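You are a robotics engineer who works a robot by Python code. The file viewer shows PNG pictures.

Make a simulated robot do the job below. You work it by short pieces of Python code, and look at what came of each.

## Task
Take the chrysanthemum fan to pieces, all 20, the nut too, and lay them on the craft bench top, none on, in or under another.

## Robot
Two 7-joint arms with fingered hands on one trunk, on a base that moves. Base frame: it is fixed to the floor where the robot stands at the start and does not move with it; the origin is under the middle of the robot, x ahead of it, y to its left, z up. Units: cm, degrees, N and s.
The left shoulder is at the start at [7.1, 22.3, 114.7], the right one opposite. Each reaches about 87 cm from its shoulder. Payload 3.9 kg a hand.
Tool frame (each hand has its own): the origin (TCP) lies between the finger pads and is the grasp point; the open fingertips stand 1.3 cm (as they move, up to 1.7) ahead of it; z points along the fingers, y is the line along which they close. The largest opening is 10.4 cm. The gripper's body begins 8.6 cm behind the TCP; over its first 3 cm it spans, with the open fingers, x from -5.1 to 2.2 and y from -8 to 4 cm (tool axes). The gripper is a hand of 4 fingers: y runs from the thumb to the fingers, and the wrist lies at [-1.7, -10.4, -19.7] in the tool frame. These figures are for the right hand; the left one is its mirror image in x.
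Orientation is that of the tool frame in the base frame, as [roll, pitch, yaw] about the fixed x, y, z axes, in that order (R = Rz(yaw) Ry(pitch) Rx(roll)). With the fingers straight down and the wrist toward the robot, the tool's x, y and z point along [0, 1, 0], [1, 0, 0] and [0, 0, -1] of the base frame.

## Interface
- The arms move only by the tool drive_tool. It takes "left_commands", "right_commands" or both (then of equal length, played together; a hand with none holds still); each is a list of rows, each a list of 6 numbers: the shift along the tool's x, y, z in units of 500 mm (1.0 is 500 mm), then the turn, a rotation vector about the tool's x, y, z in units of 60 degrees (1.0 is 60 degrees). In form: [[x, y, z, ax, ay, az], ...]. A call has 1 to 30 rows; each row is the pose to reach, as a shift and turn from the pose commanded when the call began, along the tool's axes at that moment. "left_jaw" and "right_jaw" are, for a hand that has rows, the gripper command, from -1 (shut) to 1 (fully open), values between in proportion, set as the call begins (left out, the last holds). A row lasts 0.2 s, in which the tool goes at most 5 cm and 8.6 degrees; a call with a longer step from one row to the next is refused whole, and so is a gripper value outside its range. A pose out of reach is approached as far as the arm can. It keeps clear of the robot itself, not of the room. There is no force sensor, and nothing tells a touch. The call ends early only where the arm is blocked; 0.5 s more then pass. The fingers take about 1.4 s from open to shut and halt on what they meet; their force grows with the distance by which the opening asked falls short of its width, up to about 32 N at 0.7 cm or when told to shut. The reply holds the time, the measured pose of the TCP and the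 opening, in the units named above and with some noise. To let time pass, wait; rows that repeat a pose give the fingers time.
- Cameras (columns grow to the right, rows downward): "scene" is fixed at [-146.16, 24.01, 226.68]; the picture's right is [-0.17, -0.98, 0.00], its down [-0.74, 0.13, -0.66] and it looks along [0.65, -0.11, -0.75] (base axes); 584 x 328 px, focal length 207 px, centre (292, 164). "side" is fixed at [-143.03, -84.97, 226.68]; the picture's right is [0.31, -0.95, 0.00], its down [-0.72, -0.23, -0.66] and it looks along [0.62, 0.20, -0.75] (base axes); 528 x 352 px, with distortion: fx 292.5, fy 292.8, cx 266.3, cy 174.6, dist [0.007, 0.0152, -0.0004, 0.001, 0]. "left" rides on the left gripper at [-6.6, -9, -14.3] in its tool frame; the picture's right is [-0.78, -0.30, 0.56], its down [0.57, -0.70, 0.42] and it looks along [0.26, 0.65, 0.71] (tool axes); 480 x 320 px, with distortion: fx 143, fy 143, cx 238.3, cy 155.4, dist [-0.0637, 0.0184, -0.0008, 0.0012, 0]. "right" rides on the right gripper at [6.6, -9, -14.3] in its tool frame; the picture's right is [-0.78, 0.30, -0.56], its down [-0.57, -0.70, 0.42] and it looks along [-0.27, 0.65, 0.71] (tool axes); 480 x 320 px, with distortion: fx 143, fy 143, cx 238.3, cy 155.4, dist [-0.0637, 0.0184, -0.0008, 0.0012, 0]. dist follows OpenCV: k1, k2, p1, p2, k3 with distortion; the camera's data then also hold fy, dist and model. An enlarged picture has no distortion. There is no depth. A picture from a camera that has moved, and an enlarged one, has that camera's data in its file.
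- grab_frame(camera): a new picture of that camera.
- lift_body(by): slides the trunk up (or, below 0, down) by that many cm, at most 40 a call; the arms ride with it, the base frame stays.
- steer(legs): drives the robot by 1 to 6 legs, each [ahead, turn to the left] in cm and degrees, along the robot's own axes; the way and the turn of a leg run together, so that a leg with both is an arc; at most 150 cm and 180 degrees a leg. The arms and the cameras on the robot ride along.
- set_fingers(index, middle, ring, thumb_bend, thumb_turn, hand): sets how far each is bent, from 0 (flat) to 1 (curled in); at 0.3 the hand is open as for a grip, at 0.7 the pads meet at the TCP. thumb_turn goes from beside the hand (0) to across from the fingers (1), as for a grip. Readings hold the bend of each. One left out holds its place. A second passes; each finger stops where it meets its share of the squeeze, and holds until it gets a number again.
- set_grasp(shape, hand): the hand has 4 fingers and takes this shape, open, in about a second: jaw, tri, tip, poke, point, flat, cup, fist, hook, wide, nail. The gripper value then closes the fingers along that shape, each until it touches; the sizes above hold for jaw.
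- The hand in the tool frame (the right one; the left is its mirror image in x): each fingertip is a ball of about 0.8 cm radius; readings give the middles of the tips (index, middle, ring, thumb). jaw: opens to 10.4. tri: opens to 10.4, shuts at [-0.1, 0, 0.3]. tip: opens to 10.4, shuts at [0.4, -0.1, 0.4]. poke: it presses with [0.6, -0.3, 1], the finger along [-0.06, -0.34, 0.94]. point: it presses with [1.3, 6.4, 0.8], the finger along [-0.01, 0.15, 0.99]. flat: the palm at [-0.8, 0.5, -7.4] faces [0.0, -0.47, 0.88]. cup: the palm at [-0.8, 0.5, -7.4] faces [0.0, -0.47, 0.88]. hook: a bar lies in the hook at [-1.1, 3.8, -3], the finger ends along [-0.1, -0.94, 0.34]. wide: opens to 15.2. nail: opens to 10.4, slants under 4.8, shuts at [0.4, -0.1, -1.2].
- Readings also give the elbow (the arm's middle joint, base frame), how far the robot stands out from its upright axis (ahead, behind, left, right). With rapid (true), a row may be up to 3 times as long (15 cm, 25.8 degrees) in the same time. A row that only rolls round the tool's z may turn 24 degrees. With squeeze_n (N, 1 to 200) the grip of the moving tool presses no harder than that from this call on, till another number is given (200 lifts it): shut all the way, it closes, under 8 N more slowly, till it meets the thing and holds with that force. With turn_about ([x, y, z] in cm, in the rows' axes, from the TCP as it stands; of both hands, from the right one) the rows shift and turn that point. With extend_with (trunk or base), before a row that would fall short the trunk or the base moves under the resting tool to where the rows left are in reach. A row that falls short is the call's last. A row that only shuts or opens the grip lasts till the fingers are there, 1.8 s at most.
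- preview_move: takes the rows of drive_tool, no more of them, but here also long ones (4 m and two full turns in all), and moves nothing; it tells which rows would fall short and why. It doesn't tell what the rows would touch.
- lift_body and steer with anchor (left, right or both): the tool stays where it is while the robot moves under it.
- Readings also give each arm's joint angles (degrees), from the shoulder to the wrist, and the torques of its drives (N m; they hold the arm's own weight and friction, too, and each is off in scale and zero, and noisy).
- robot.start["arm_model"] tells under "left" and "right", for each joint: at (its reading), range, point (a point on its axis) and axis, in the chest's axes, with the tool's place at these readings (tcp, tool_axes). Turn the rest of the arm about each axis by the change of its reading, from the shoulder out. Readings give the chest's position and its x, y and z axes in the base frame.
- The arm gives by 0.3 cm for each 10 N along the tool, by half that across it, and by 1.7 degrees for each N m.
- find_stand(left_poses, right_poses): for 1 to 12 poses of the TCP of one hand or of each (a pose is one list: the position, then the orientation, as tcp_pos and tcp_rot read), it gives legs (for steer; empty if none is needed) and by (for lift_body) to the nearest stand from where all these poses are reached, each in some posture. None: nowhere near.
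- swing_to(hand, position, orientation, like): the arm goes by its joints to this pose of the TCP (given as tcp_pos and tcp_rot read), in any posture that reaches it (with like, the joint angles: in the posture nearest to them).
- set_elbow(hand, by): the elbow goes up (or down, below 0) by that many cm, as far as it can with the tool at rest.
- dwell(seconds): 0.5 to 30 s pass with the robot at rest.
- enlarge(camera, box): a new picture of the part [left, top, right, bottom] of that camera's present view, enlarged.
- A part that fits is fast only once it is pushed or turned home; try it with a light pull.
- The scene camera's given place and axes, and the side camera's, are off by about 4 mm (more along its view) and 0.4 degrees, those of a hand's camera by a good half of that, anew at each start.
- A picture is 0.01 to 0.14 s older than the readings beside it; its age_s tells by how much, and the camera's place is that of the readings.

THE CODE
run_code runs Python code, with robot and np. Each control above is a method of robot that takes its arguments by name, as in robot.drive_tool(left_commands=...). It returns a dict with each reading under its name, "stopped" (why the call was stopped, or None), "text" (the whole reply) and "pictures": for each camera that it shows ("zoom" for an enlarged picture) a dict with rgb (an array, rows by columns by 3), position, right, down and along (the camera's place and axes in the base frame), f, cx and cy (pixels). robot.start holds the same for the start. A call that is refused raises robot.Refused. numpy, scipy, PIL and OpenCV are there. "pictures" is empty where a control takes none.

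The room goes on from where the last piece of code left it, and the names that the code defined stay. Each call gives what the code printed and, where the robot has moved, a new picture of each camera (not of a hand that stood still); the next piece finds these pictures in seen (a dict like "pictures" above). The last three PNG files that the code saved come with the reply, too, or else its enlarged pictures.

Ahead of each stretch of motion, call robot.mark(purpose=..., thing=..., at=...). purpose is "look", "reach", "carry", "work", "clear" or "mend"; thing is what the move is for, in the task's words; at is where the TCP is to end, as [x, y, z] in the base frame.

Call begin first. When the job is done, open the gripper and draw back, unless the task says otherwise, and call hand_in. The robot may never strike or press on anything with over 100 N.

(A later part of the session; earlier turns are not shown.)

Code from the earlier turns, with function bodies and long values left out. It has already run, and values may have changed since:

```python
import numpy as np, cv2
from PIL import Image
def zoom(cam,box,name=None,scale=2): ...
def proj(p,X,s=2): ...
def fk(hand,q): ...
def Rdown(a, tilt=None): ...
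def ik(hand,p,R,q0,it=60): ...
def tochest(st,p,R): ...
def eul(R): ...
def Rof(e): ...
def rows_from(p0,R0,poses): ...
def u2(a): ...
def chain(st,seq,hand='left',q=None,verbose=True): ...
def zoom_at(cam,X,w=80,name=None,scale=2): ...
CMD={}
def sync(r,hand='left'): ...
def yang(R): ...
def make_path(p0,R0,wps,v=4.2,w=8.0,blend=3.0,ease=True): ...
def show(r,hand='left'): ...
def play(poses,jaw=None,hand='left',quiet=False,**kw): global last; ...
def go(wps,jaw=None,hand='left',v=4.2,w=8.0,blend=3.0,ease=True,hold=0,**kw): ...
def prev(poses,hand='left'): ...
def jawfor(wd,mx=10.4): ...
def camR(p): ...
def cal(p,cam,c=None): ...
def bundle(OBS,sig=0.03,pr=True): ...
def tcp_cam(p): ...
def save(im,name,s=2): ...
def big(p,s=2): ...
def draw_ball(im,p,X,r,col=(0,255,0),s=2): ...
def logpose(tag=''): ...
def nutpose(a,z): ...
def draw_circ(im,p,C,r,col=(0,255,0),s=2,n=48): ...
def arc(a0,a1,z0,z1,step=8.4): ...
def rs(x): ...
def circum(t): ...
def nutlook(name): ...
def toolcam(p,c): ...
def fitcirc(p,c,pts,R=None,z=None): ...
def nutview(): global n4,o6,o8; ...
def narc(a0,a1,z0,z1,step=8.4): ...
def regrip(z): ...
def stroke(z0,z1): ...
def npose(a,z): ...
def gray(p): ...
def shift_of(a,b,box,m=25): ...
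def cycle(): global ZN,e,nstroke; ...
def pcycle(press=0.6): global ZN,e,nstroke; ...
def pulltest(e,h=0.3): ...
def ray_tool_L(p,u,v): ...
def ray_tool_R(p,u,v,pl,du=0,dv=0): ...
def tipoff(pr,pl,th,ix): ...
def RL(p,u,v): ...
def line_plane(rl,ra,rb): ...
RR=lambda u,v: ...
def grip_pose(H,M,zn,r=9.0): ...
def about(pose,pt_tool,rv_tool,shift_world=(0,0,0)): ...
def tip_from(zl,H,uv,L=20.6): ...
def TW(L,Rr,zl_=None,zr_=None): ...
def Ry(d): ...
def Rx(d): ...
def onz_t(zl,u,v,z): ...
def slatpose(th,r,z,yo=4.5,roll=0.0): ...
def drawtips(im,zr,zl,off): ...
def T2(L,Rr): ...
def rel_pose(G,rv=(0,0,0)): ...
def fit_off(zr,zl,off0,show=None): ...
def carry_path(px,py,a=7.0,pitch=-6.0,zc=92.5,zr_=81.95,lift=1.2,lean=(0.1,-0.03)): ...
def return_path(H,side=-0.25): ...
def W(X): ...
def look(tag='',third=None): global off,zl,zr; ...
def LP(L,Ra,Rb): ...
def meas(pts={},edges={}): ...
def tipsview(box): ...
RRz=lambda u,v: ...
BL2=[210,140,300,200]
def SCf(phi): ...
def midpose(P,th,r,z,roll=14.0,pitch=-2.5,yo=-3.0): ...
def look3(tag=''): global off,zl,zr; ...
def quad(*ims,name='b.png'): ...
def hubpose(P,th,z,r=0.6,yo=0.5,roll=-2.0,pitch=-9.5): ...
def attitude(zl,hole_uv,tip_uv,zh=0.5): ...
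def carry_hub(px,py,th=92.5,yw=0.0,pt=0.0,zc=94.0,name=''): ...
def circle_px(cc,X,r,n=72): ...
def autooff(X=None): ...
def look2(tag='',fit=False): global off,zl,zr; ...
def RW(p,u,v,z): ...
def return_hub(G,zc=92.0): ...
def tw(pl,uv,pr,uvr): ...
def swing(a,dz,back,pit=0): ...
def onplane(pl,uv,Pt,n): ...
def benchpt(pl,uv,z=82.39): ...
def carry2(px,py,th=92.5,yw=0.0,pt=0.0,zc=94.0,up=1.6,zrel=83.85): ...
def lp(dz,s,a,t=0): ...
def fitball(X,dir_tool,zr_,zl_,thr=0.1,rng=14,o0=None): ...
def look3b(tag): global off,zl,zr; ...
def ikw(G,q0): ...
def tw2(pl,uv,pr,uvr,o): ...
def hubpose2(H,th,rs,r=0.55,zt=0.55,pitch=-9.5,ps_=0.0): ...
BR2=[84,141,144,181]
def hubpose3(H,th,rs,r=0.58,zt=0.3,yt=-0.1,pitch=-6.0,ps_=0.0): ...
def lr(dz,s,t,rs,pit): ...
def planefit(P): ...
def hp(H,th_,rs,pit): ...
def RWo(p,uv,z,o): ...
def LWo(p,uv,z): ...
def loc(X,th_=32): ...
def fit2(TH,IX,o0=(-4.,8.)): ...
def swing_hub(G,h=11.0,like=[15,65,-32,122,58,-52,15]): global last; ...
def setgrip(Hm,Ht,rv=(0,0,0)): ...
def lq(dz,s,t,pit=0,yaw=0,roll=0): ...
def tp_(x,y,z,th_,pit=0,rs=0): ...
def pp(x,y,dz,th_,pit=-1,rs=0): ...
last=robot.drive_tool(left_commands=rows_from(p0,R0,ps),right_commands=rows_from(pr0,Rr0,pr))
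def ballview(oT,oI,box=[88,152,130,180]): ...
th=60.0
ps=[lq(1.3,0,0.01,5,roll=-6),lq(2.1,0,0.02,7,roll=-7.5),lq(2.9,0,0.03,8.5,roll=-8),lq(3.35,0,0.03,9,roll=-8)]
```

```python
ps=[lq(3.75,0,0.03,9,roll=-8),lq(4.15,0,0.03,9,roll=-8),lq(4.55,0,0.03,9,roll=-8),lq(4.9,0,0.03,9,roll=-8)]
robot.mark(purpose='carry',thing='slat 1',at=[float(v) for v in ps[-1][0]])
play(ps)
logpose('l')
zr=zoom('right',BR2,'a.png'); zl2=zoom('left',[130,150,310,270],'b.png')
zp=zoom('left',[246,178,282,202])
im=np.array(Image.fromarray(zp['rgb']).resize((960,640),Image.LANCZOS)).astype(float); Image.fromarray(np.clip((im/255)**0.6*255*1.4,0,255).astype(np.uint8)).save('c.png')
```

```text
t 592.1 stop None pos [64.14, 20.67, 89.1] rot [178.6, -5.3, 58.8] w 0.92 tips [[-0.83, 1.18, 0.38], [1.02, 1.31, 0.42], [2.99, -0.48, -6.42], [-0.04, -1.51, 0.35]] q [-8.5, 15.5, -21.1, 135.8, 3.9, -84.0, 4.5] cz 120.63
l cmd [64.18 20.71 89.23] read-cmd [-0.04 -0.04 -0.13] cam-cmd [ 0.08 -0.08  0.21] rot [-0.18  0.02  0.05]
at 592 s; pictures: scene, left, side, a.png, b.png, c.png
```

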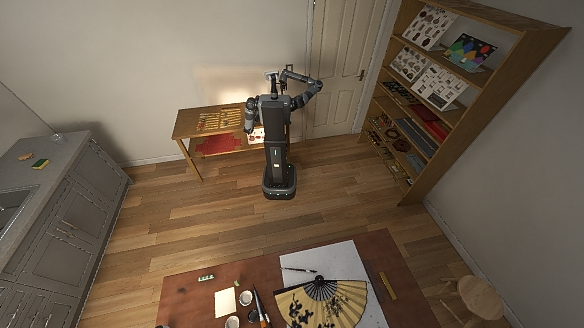

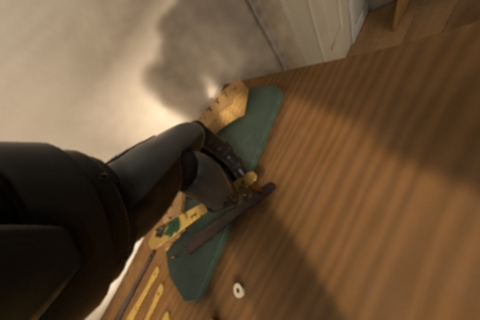

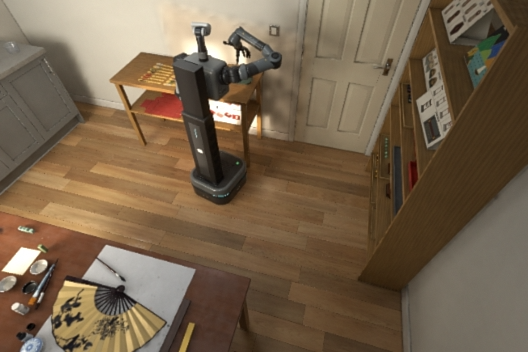

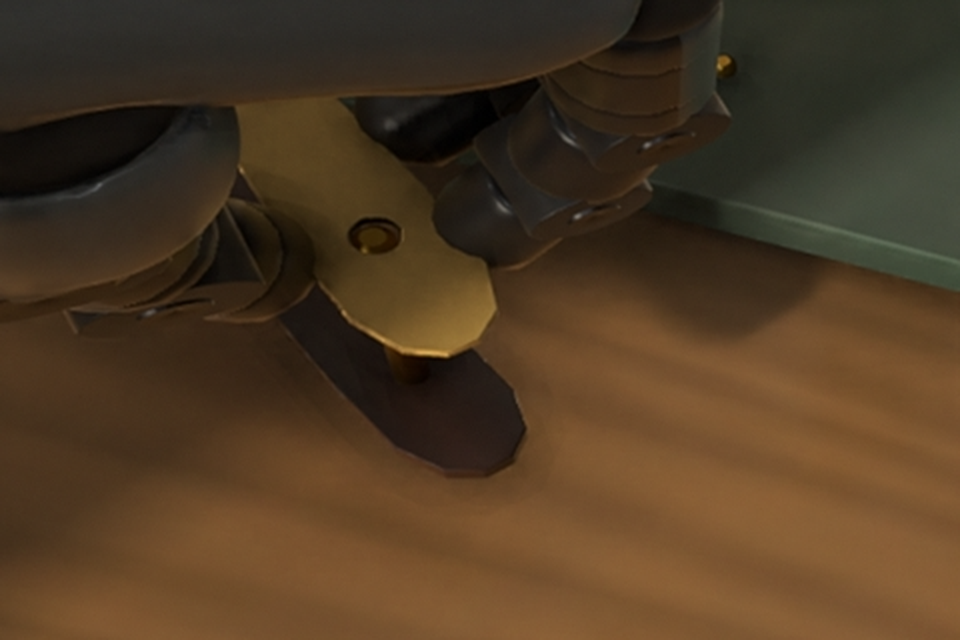

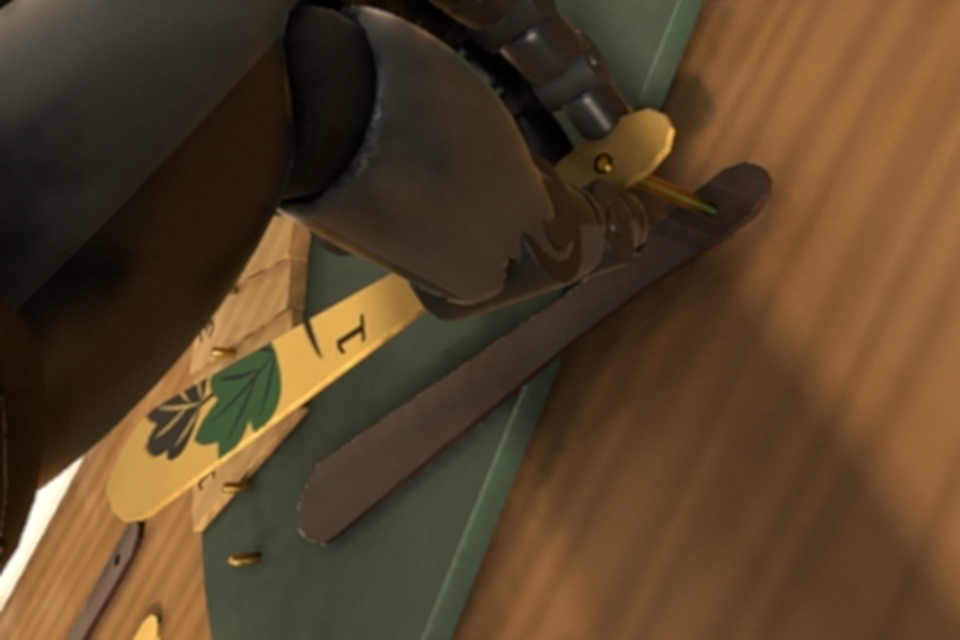

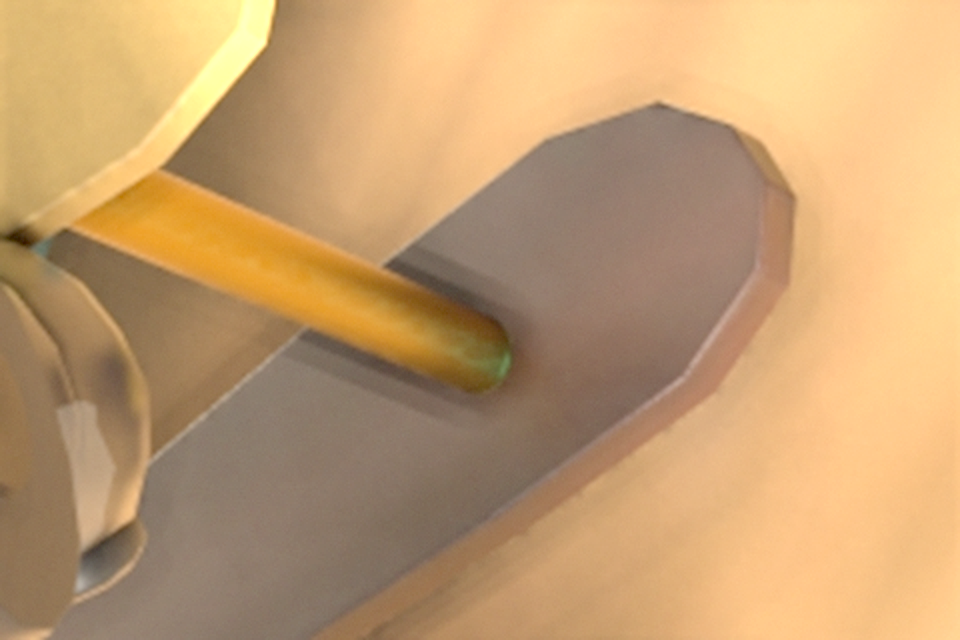

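```python
za=zoom('left',[222,278,255,300],'a.png'); zb=zoom('right',[130,80,220,140],'b.png'); zc=zoom('right',[160,115,235,165],'c.png')
```

```text
at 592 s; pictures: a.png, b.png, c.png
```

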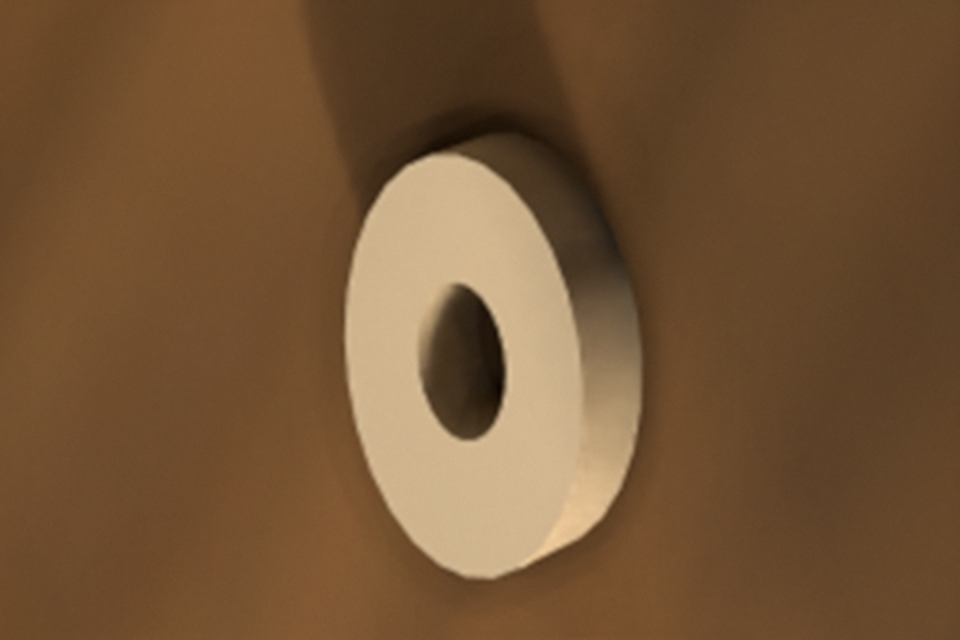

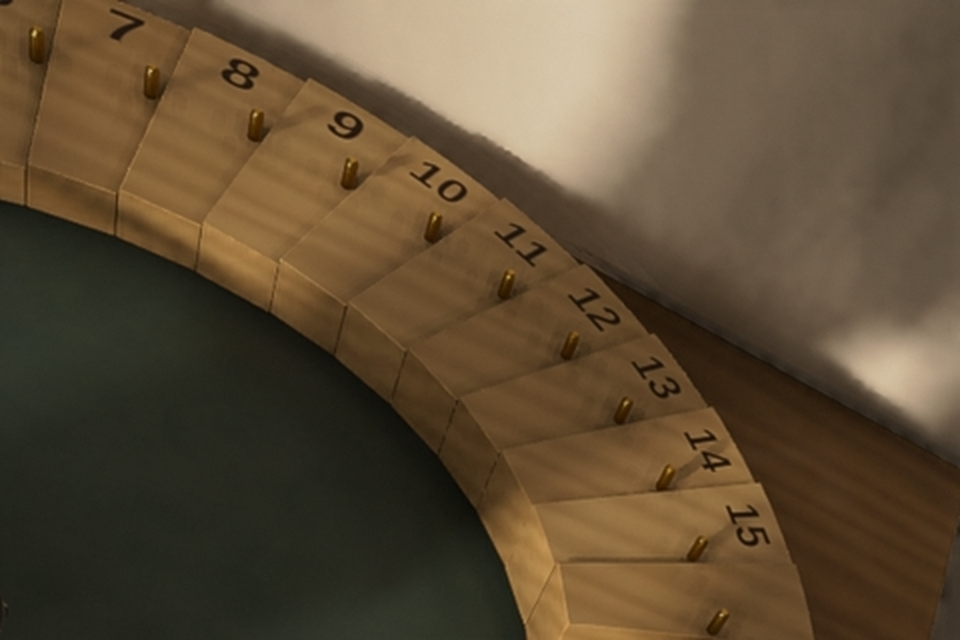

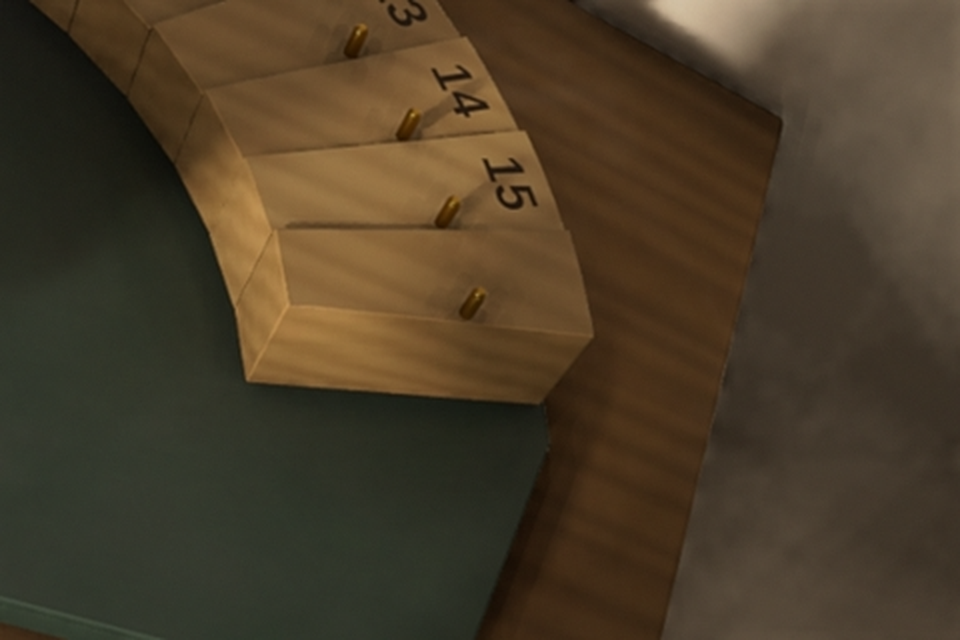

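```python
Hh4,yw,pt=attitude(zl2,(603,163),(108,505),zh=0.45)
p0,R0=CMD['left']
for (px,py,t) in [(55,4,84),(54,6,80),(52,4,84),(46.8,52,92)]:
    try:
        ps=carry2(px,py,t,yw,pt,zc=92.0,up=0.6,zrel=83.8); print(px,py,t,'ok')
    except AssertionError as ex: print(px,py,t,str(ex)[:300])
pics=[k for k,v in globals().items() if isinstance(v,dict) and 'rgb' in v]
print(pics)
import os; print(os.listdir('.'))
```

```text
hole [-0.38 -0.1   0.45] tip [20.21 -0.56  0.59] yaw -1.3 tip down 0.4
11 tip max x 74.6 tip z [91.  91.3 86.9 83.1] [array([0. , 0. , 0.5]), array([-0.3, -0.6,  1.3]), array([-1.5, -2.8,  2.3]), array([-3.2, -5.8,  2.2])]
55 4 84 ok
11 tip max x 74.6 tip z [91.  91.3 86.7 83.1] [array([0. , 0. , 0.5]), array([-0.3, -0.5,  1.3]), array([-1.7, -2.5,  2.2]), array([-3.5, -5.1,  2.2])]
54 6 80 ok
12 tip max x 74.6 tip z [91.  91.5 88.4 83.8] [array([0. , 0. , 0.5]), array([-0.3, -0.4,  1.2]), array([-1.7, -2.3,  2.2]), array([-3.4, -4.7,  2.4])]
52 4 84 ok
46.8 52 92 left hand would fall short: row 5, 6, 7, 8, 9, 10, 11, 12, 13, 14, 15 (row 5: the arm would meet the robot's body; short by 3.4 cm and 3.0 degrees; another posture of the arm reaches the last pose; with extend_with the robot looks for a place from which the rows are in reach)
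left fingertips at the 
['v', 'z1', 'z2', 'z3', 'z4', 'z5', 'z6', 'z7', 'z8', 'z9', 'zr', 'zl', 'zs', 'zz', 'zz2', 'za', 'zb', 'zc', 'y1', 'y2', 'x1', 'x2', 'x3', 'x4', 'x5', 'x6', 'n0', 'n1', 'c0', 'c1', 'o1', 'n2', 'm1', 'm3', 'cm1', 'cm2', 'cn2', 'cm3', 's', 'm4', 'm5', 'm6', 'ch1', 'h4', 'h5', 'h6', 'o3', 's3', 'n3', 'co3', 'cn3', 'o4', 'n4', 'o5', 'n5', 'o6', 'n6', 'o7', 'n7', 'o8', 'na', 'nb', 's2', 'e2', 'w1', 'w2', 'w3', 'e3', 's4', 'ga', 'gb', 'gc', 'pb', 'ep', 'e2_', 'u1', 'v1', 'v2', 'v3', 'v4', 'v5', 'v6', 'cv4', 'cv2_', 'k1', 'k3', 'k4', 'k5', 'g1', 'g2', 'g3', 'g4', 'g5', 'cc', 'zf', 'zq', 'pl', 'zr0', 'tc', 'zr_prev', 'zl_prev', 'zl2', 'z_', 'zo', 'zt', 'zd', 'zp', 'zt_', 'zlW', 'zrW', 'zl0', 'zlC', 'zrC', 'zw', 'zrs', 'zls', 'zq2']
['now.json', '.link', '.new', 'a.png', '.mark', 'c.png', '.shown', 'printed.txt', 'pics', 'b.png']
at 592 s; pictures: scene, side
```

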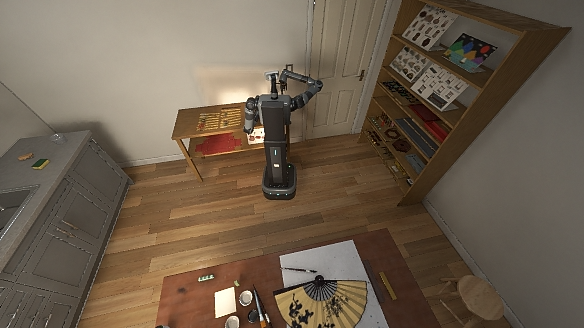

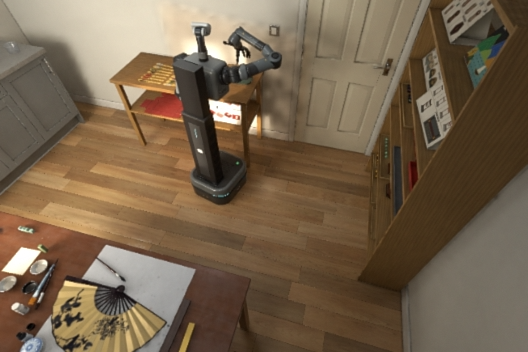

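```python
import inspect
L=[(k,v) for k,v in list(globals().items()) if isinstance(v,dict) and 'rgb' in v]
for k,v in L[:60]:
    print(k, np.round(v['position'],0), int(v['f']), end=' | ')
import os
print(sorted([(int(os.path.getmtime(f))%100000,f) for f in os.listdir('.') if f.endswith('.png')])[:40])
```

```text
z1 [ 58.   9. 127.] 1031 | z2 [ 58.   9. 127.] 392 | z3 [ 58.   9. 127.] 271 | z4 [ 58.   9. 127.] 2046 | z5 [ 71.  32. 104.] 2068 | z6 [ 36.  38. 128.] 793 | z7 [ 36.  38. 128.] 836 | z8 [-143.  -85.  227.] 859 | z9 [-143.  -85.  227.] 2575 | zr [ 50.   8. 127.] 1030 | zl [ 52.  19. 101.] 1511 | zs [ 62.  21. 100.] 750 | zz [ 58.   9. 127.] 1716 | zz2 [ 36.  38. 128.] 378 | za [ 52.  19. 103.] 1860 | zb [ 50.   8. 127.] 720 | zc [ 50.   8. 127.] 891 | y1 [ 58.   9. 127.] 1028 | y2 [ 59.  42. 134.] 1048 | x1 [ 75.  33. 107.] 662 | x2 [ 58.   9. 127.] 628 | x3 [ 75.  33. 107.] 394 | x4 [ 75.  33. 107.] 405 | x5 [ 75.  33. 107.] 527 | x6 [ 75.  33. 107.] 499 | n0 [ 68.  34. 103.] 1126 | n1 [ 68.  34. 103.] 1126 | c0 [ 68.  34. 103.] 1126 | c1 [ 68.  34. 103.] 1126 | o1 [ 58.   9. 127.] 1231 | n2 [ 62.  30. 104.] 959 | m1 [ 69.  12. 104.] 206 | m3 [ 69.  12. 104.] 558 | cm1 [ 69.  11. 103.] 206 | cm2 [ 58.   9. 127.] 271 | cn2 [ 62.  30. 103.] 959 | cm3 [ 69.  11. 103.] 558 | s [ 76.  33. 104.] 1360 | m4 [ 58.   9. 127.] 590 | m5 [ 58.   9. 127.] 636 | m6 [ 69.  12. 104.] 499 | ch1 [ 68.  34. 107.] 841 | h4 [ 68.  34. 107.] 623 | h5 [ 68.  34. 107.] 399 | h6 [ 58.   9. 127.] 694 | o3 [ 58.   9. 127.] 1708 | s3 [ 76.  34. 104.] 1360 | n3 [ 61.  19. 104.] 1360 | co3 [ 58.   9. 127.] 1708 | cn3 [ 62.  30. 103.] 1360 | o4 [ 58.   9. 127.] 325 | n4 [ 67.  34. 104.] 1360 | o5 [ 58.   9. 127.] 325 | n5 [ 61.  28. 103.] 1360 | o6 [ 58.   9. 127.] 325 | n6 [ 61.  19. 104.]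 272 | o7 [ 58.   9. 127.] 325 | n7 [ 61.  28. 103.] 227 | o8 [ 58.   9. 127.] 1028 | na [ 67.  12. 104.] 1126 | [(34715, 'a.png'), (34716, 'b.png'), (34716, 'c.png')]
at 592 s; pictures: none, as the robot has not moved
```

```python
def sheet(names,fn,cols=3,sc=1):
    from PIL import ImageDraw
    ims=[]
    for n in names:
        im=Image.fromarray(globals()[n]['rgb']).resize((480*sc,320*sc),Image.LANCZOS)
        ImageDraw.Draw(im).text((4,4),n,fill=(255,0,0)); ims.append(im)
    rows=(len(ims)+cols-1)//cols
    S=Image.new('RGB',(480*sc*cols,320*sc*rows))
    for i,im in enumerate(ims): S.paste(im,((i%cols)*480*sc,(i//cols)*320*sc))
    S.save(fn)
sheet(['z1','z2','z3','z6','z7','z8','z9','zz','zz2'],'a.png')
sheet(['y1','y2','x1','x2','x3','x4','x5','x6','z5'],'b.png')
sheet(['n0','n1','o1','n2','m1','m3','m4','m5','m6'],'c.png')
```

```text
at 592 s; pictures: a.png, b.png, c.png
```

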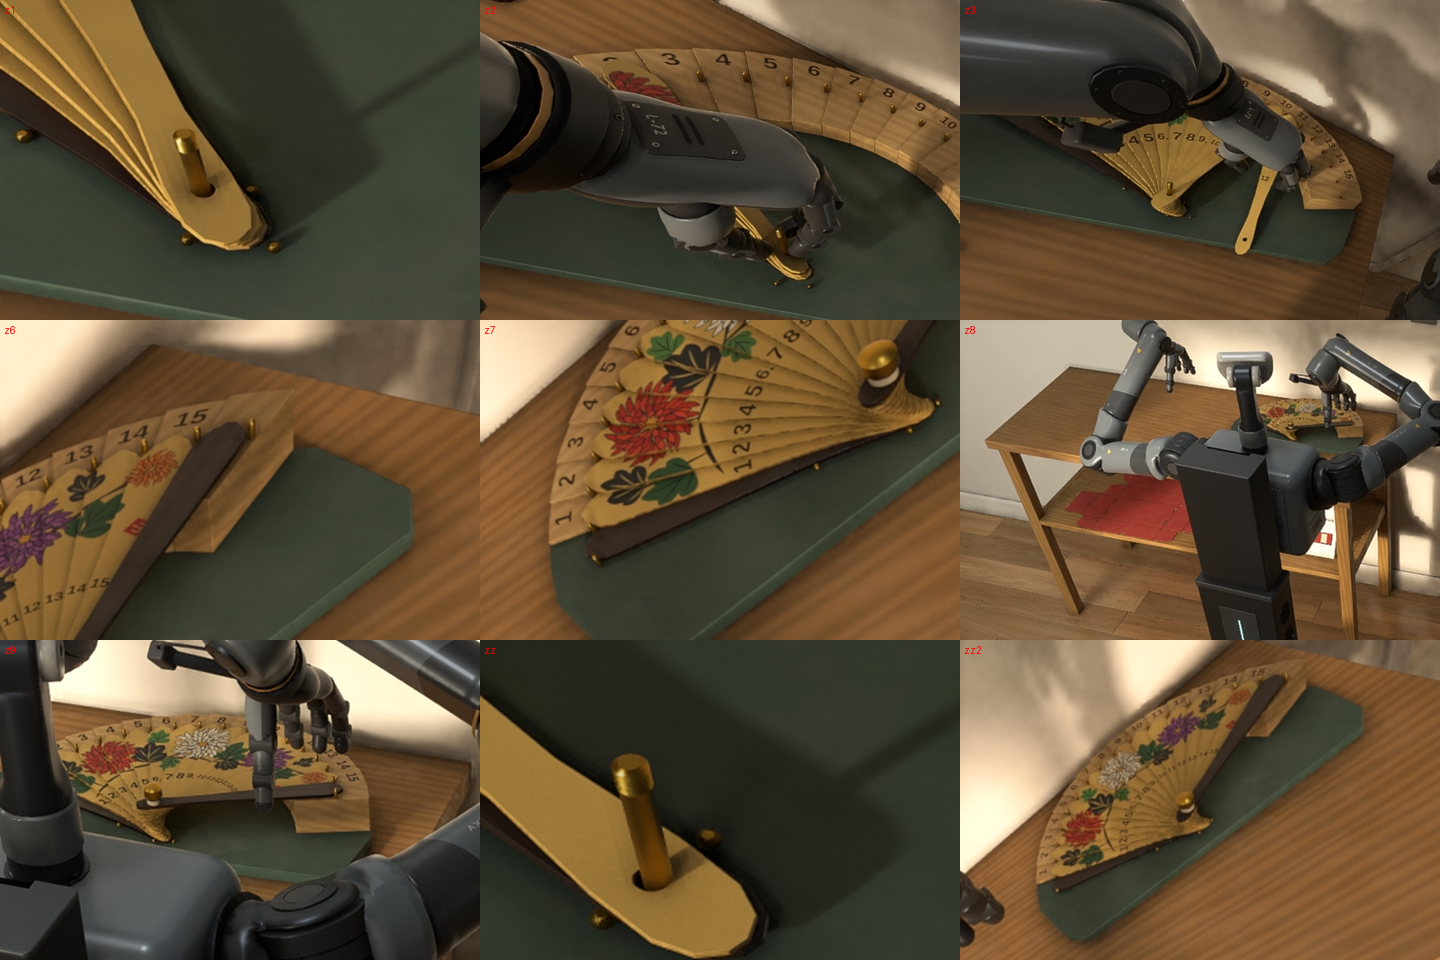

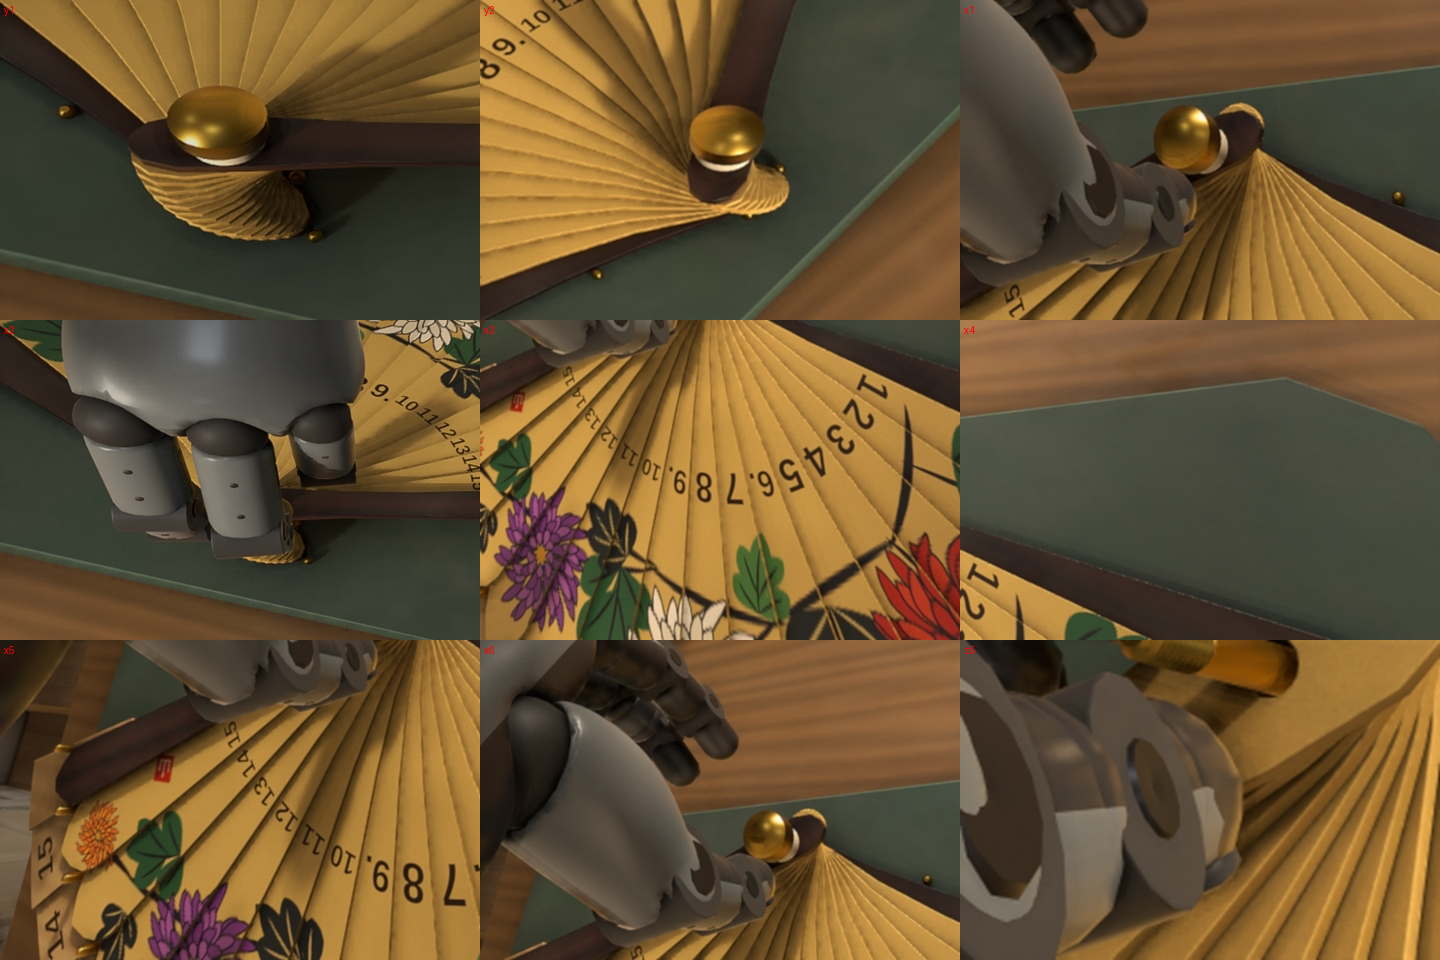

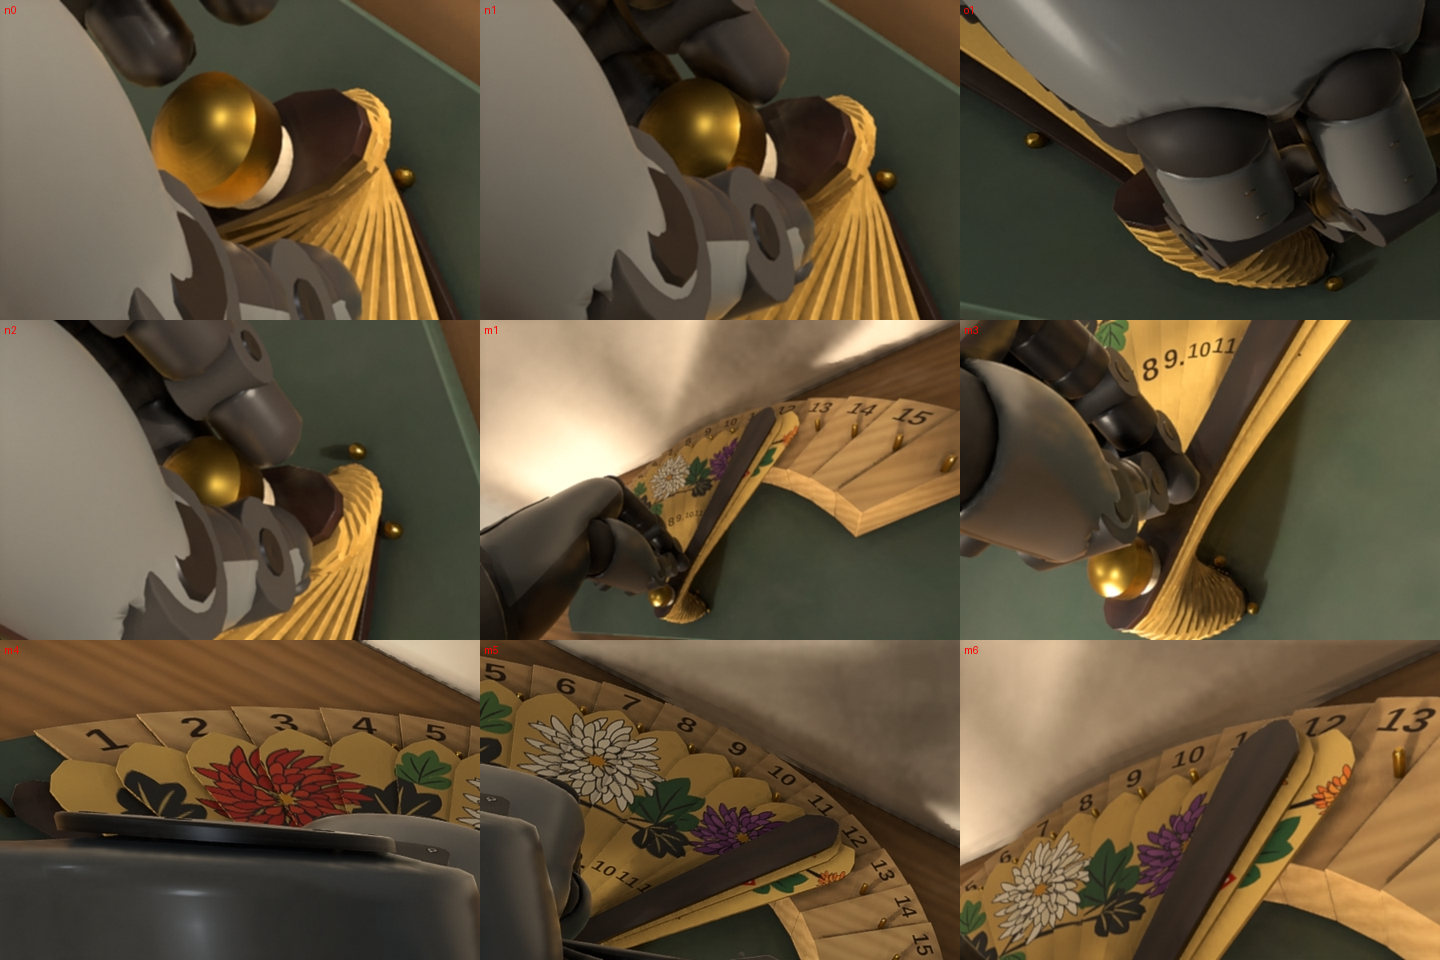

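```python
pr=robot.grab_frame(camera='right')['pictures']['right']; pl=robot.grab_frame(camera='left')['pictures']['left']
def proj(p,X):
    d=np.array(X)-np.array(p['position']); z=d@np.array(p['along'])
    x=d@np.array(p['right'])/z; y=d@np.array(p['down'])/z
    if p['f']<150:
        r2=x*x+y*y; k=1-0.0637*r2+0.0184*r2*r2; x*=k; y*=k
    return np.array([p['cx']+p['f']*x,p['cy']+p['f']*y])
def boxat(p,X,w):
    u,v=proj(p,X); h=w*2/3
    u=np.clip(u,w/2,480-w/2); v=np.clip(v,h/2,320-h/2)
    return [int(u-w/2),int(v-h/2),int(u+w/2),int(v+h/2)]
print(proj(pl,[64,20.5,83.5]),proj(pr,[64,20.5,83.5]))
qa=zoom('left',boxat(pl,[64,20.5,84.5],66),'a.png')
qb=zoom('right',boxat(pr,[68,21.5,84.5],60),'b.png')
Image.fromarray(np.vstack([pl['rgb'],pr['rgb']])).resize((960,1280),Image.LANCZOS).save('c.png')
```

```text
[265.70445782 193.87058731] [108.49024269 164.79304992]
at 592 s; pictures: a.png, b.png, c.png
```

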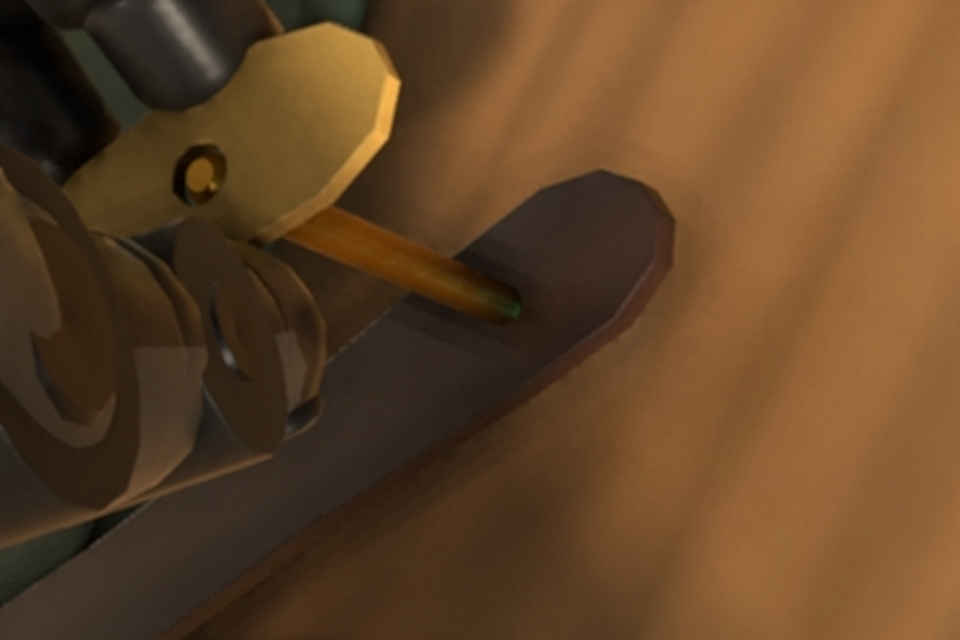

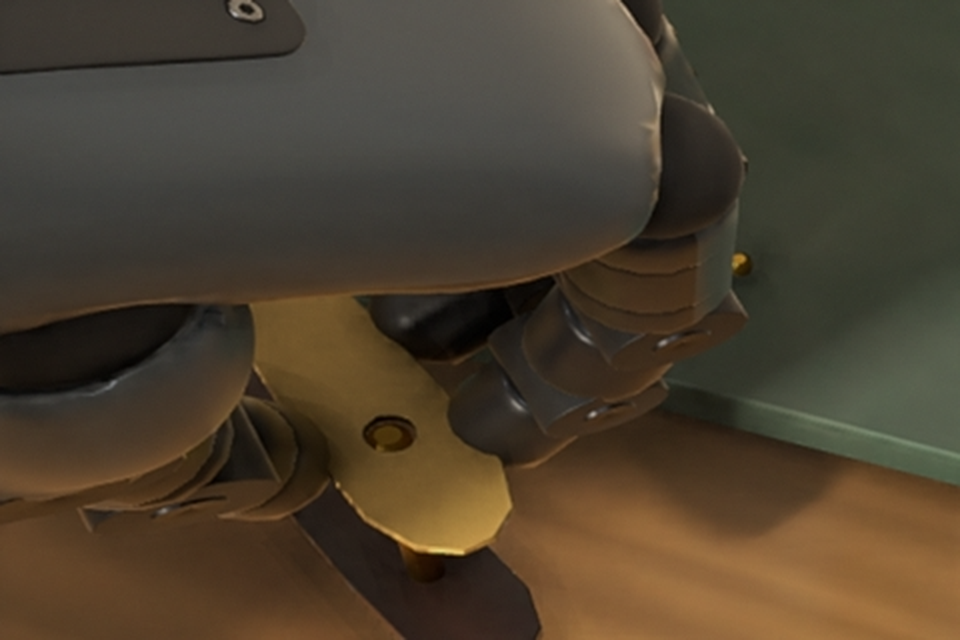

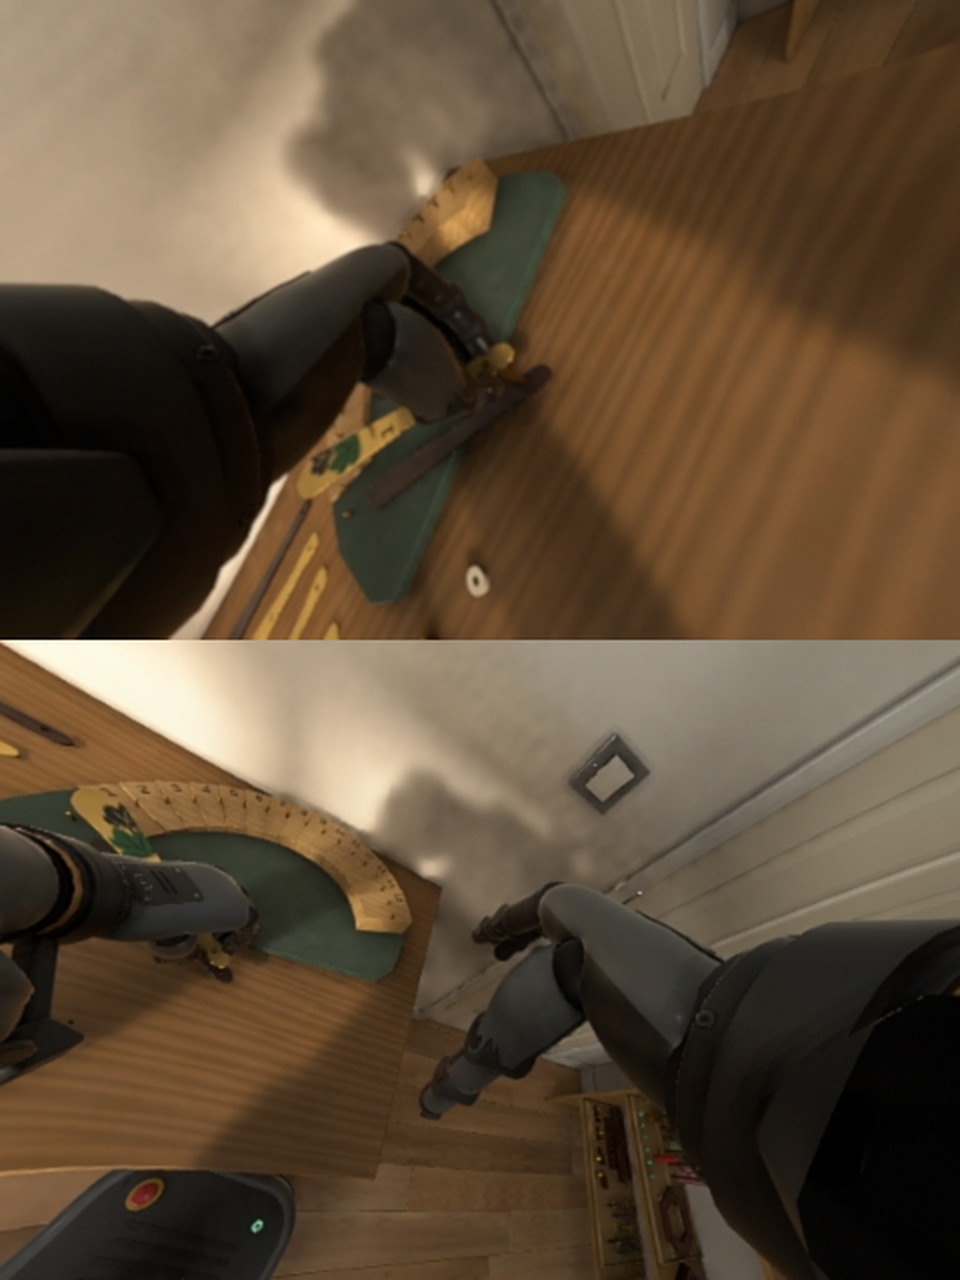

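```python
try:
    ps=carry2(53,5,84,yw,pt,zc=92.0,up=1.0,zrel=83.8); tgt=[53,5,83.8]
except AssertionError as ex:
    print(ex); ps=carry2(52,4,84,yw,pt,zc=92.0,up=1.0,zrel=83.8); tgt=[52,4,83.8]
robot.mark(purpose='carry',thing='slat 1 of the fan',at=tgt)
play(ps)
pl=last['pictures']['left'] if 'left' in last.get('pictures',{}) else robot.grab_frame(camera='left')['pictures']['left']
qa=zoom('left',[150,130,330,250],'a.png')
pr=robot.grab_frame(camera='right')['pictures']['right']
qb=zoom('right',boxat(pr,[58,17,83],180),'b.png')
```

```text
12 tip max x 74.6 tip z [91.  91.8 88.4 83.8] [array([0. , 0. , 0.5]), array([-0.1, -0.2,  1.4]), array([-1.1, -1.6,  2.2]), array([-2.6, -3.6,  2.7])]
t 594.9 stop None pos [52.91, 4.99, 83.81] rot [180.0, 1.1, 82.6] w 0.73 tips [[-0.8, 1.26, 0.52], [1.02, 1.31, 0.42], [3.02, -0.42, -6.41], [-0.01, -1.53, 0.36]] q [-4.2, 12.9, -59.9, 122.5, -29.4, -90.5, 59.4] cz 120.59
at 595 s; pictures: scene, left, side, a.png, b.png
```

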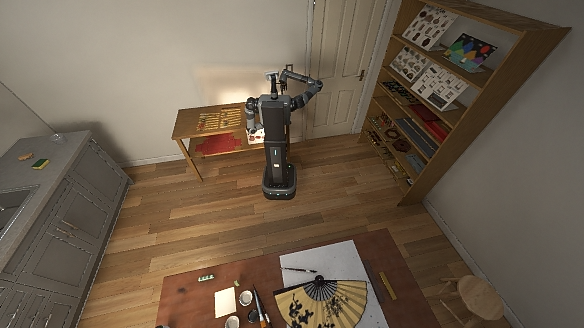

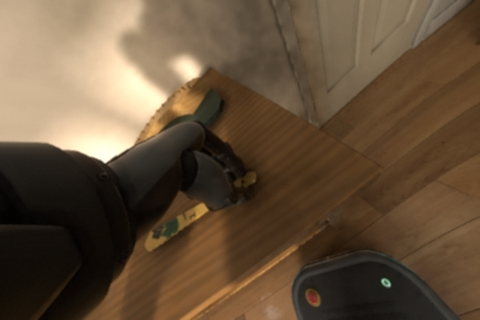

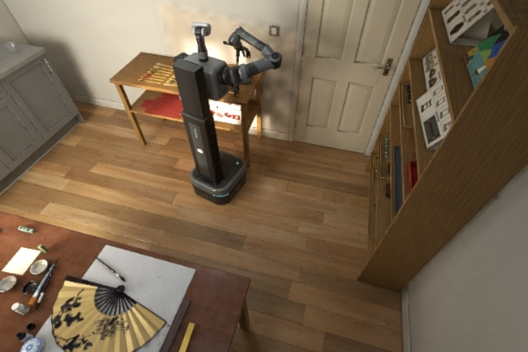

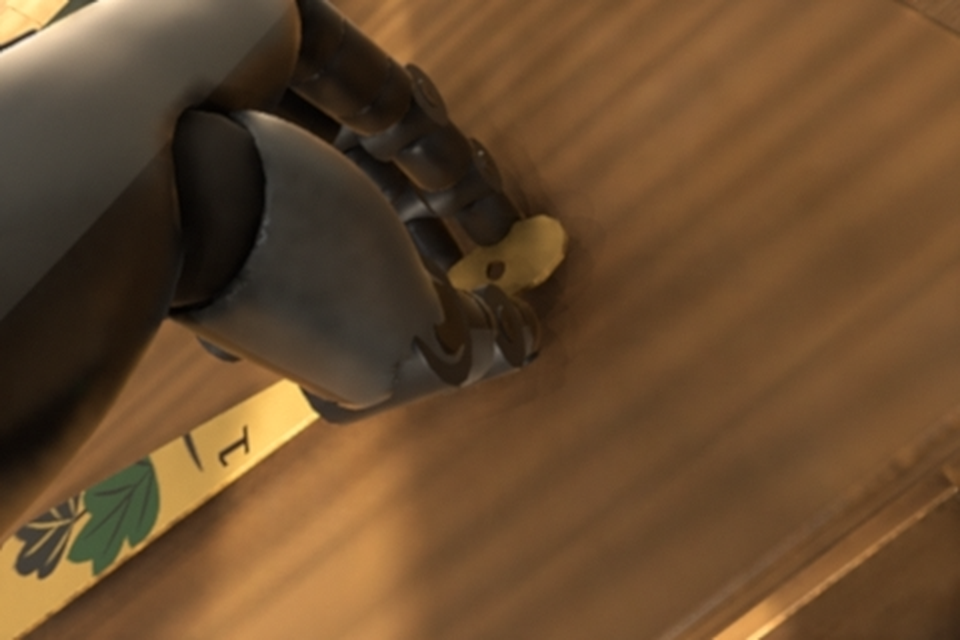

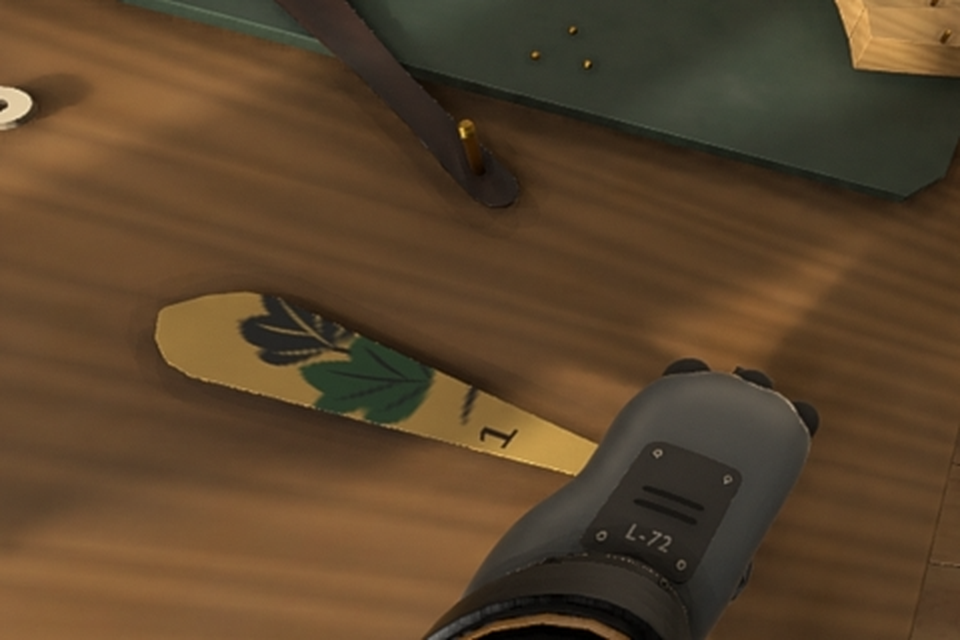

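```python
print(proj(pr,[61.5,34.5,82.4]))
def avgzoom(cam,box,n=4):
    acc=None
    for i in range(n):
        p=robot.enlarge(camera=cam,box=box)['pictures']['zoom']
        acc=p['rgb'].astype(float) if acc is None else acc+p['rgb']
    p=dict(p); p['rgb']=(acc/n).astype(np.uint8); return p
def savez(p,fn,sc=2,gam=1.0):
    a=(255*(p['rgb']/255.0)**gam).astype(np.uint8)
    Image.fromarray(a).resize((a.shape[1]*sc,a.shape[0]*sc),Image.LANCZOS).save(fn)
qa=avgzoom('right',boxat(pr,[61.5,34.5,82.4],36)); savez(qa,'a.png')
qb=avgzoom('right',boxat(pr,[64,20.5,85.5],42)); savez(qb,'b.png',gam=0.6)
qc=avgzoom('right',boxat(pr,[71,25,83.5],90)); savez(qc,'c.png',gam=0.7)
```

```text
[ 18.58598006 150.07952858]
at 595 s; pictures: a.png, b.png, c.png
```

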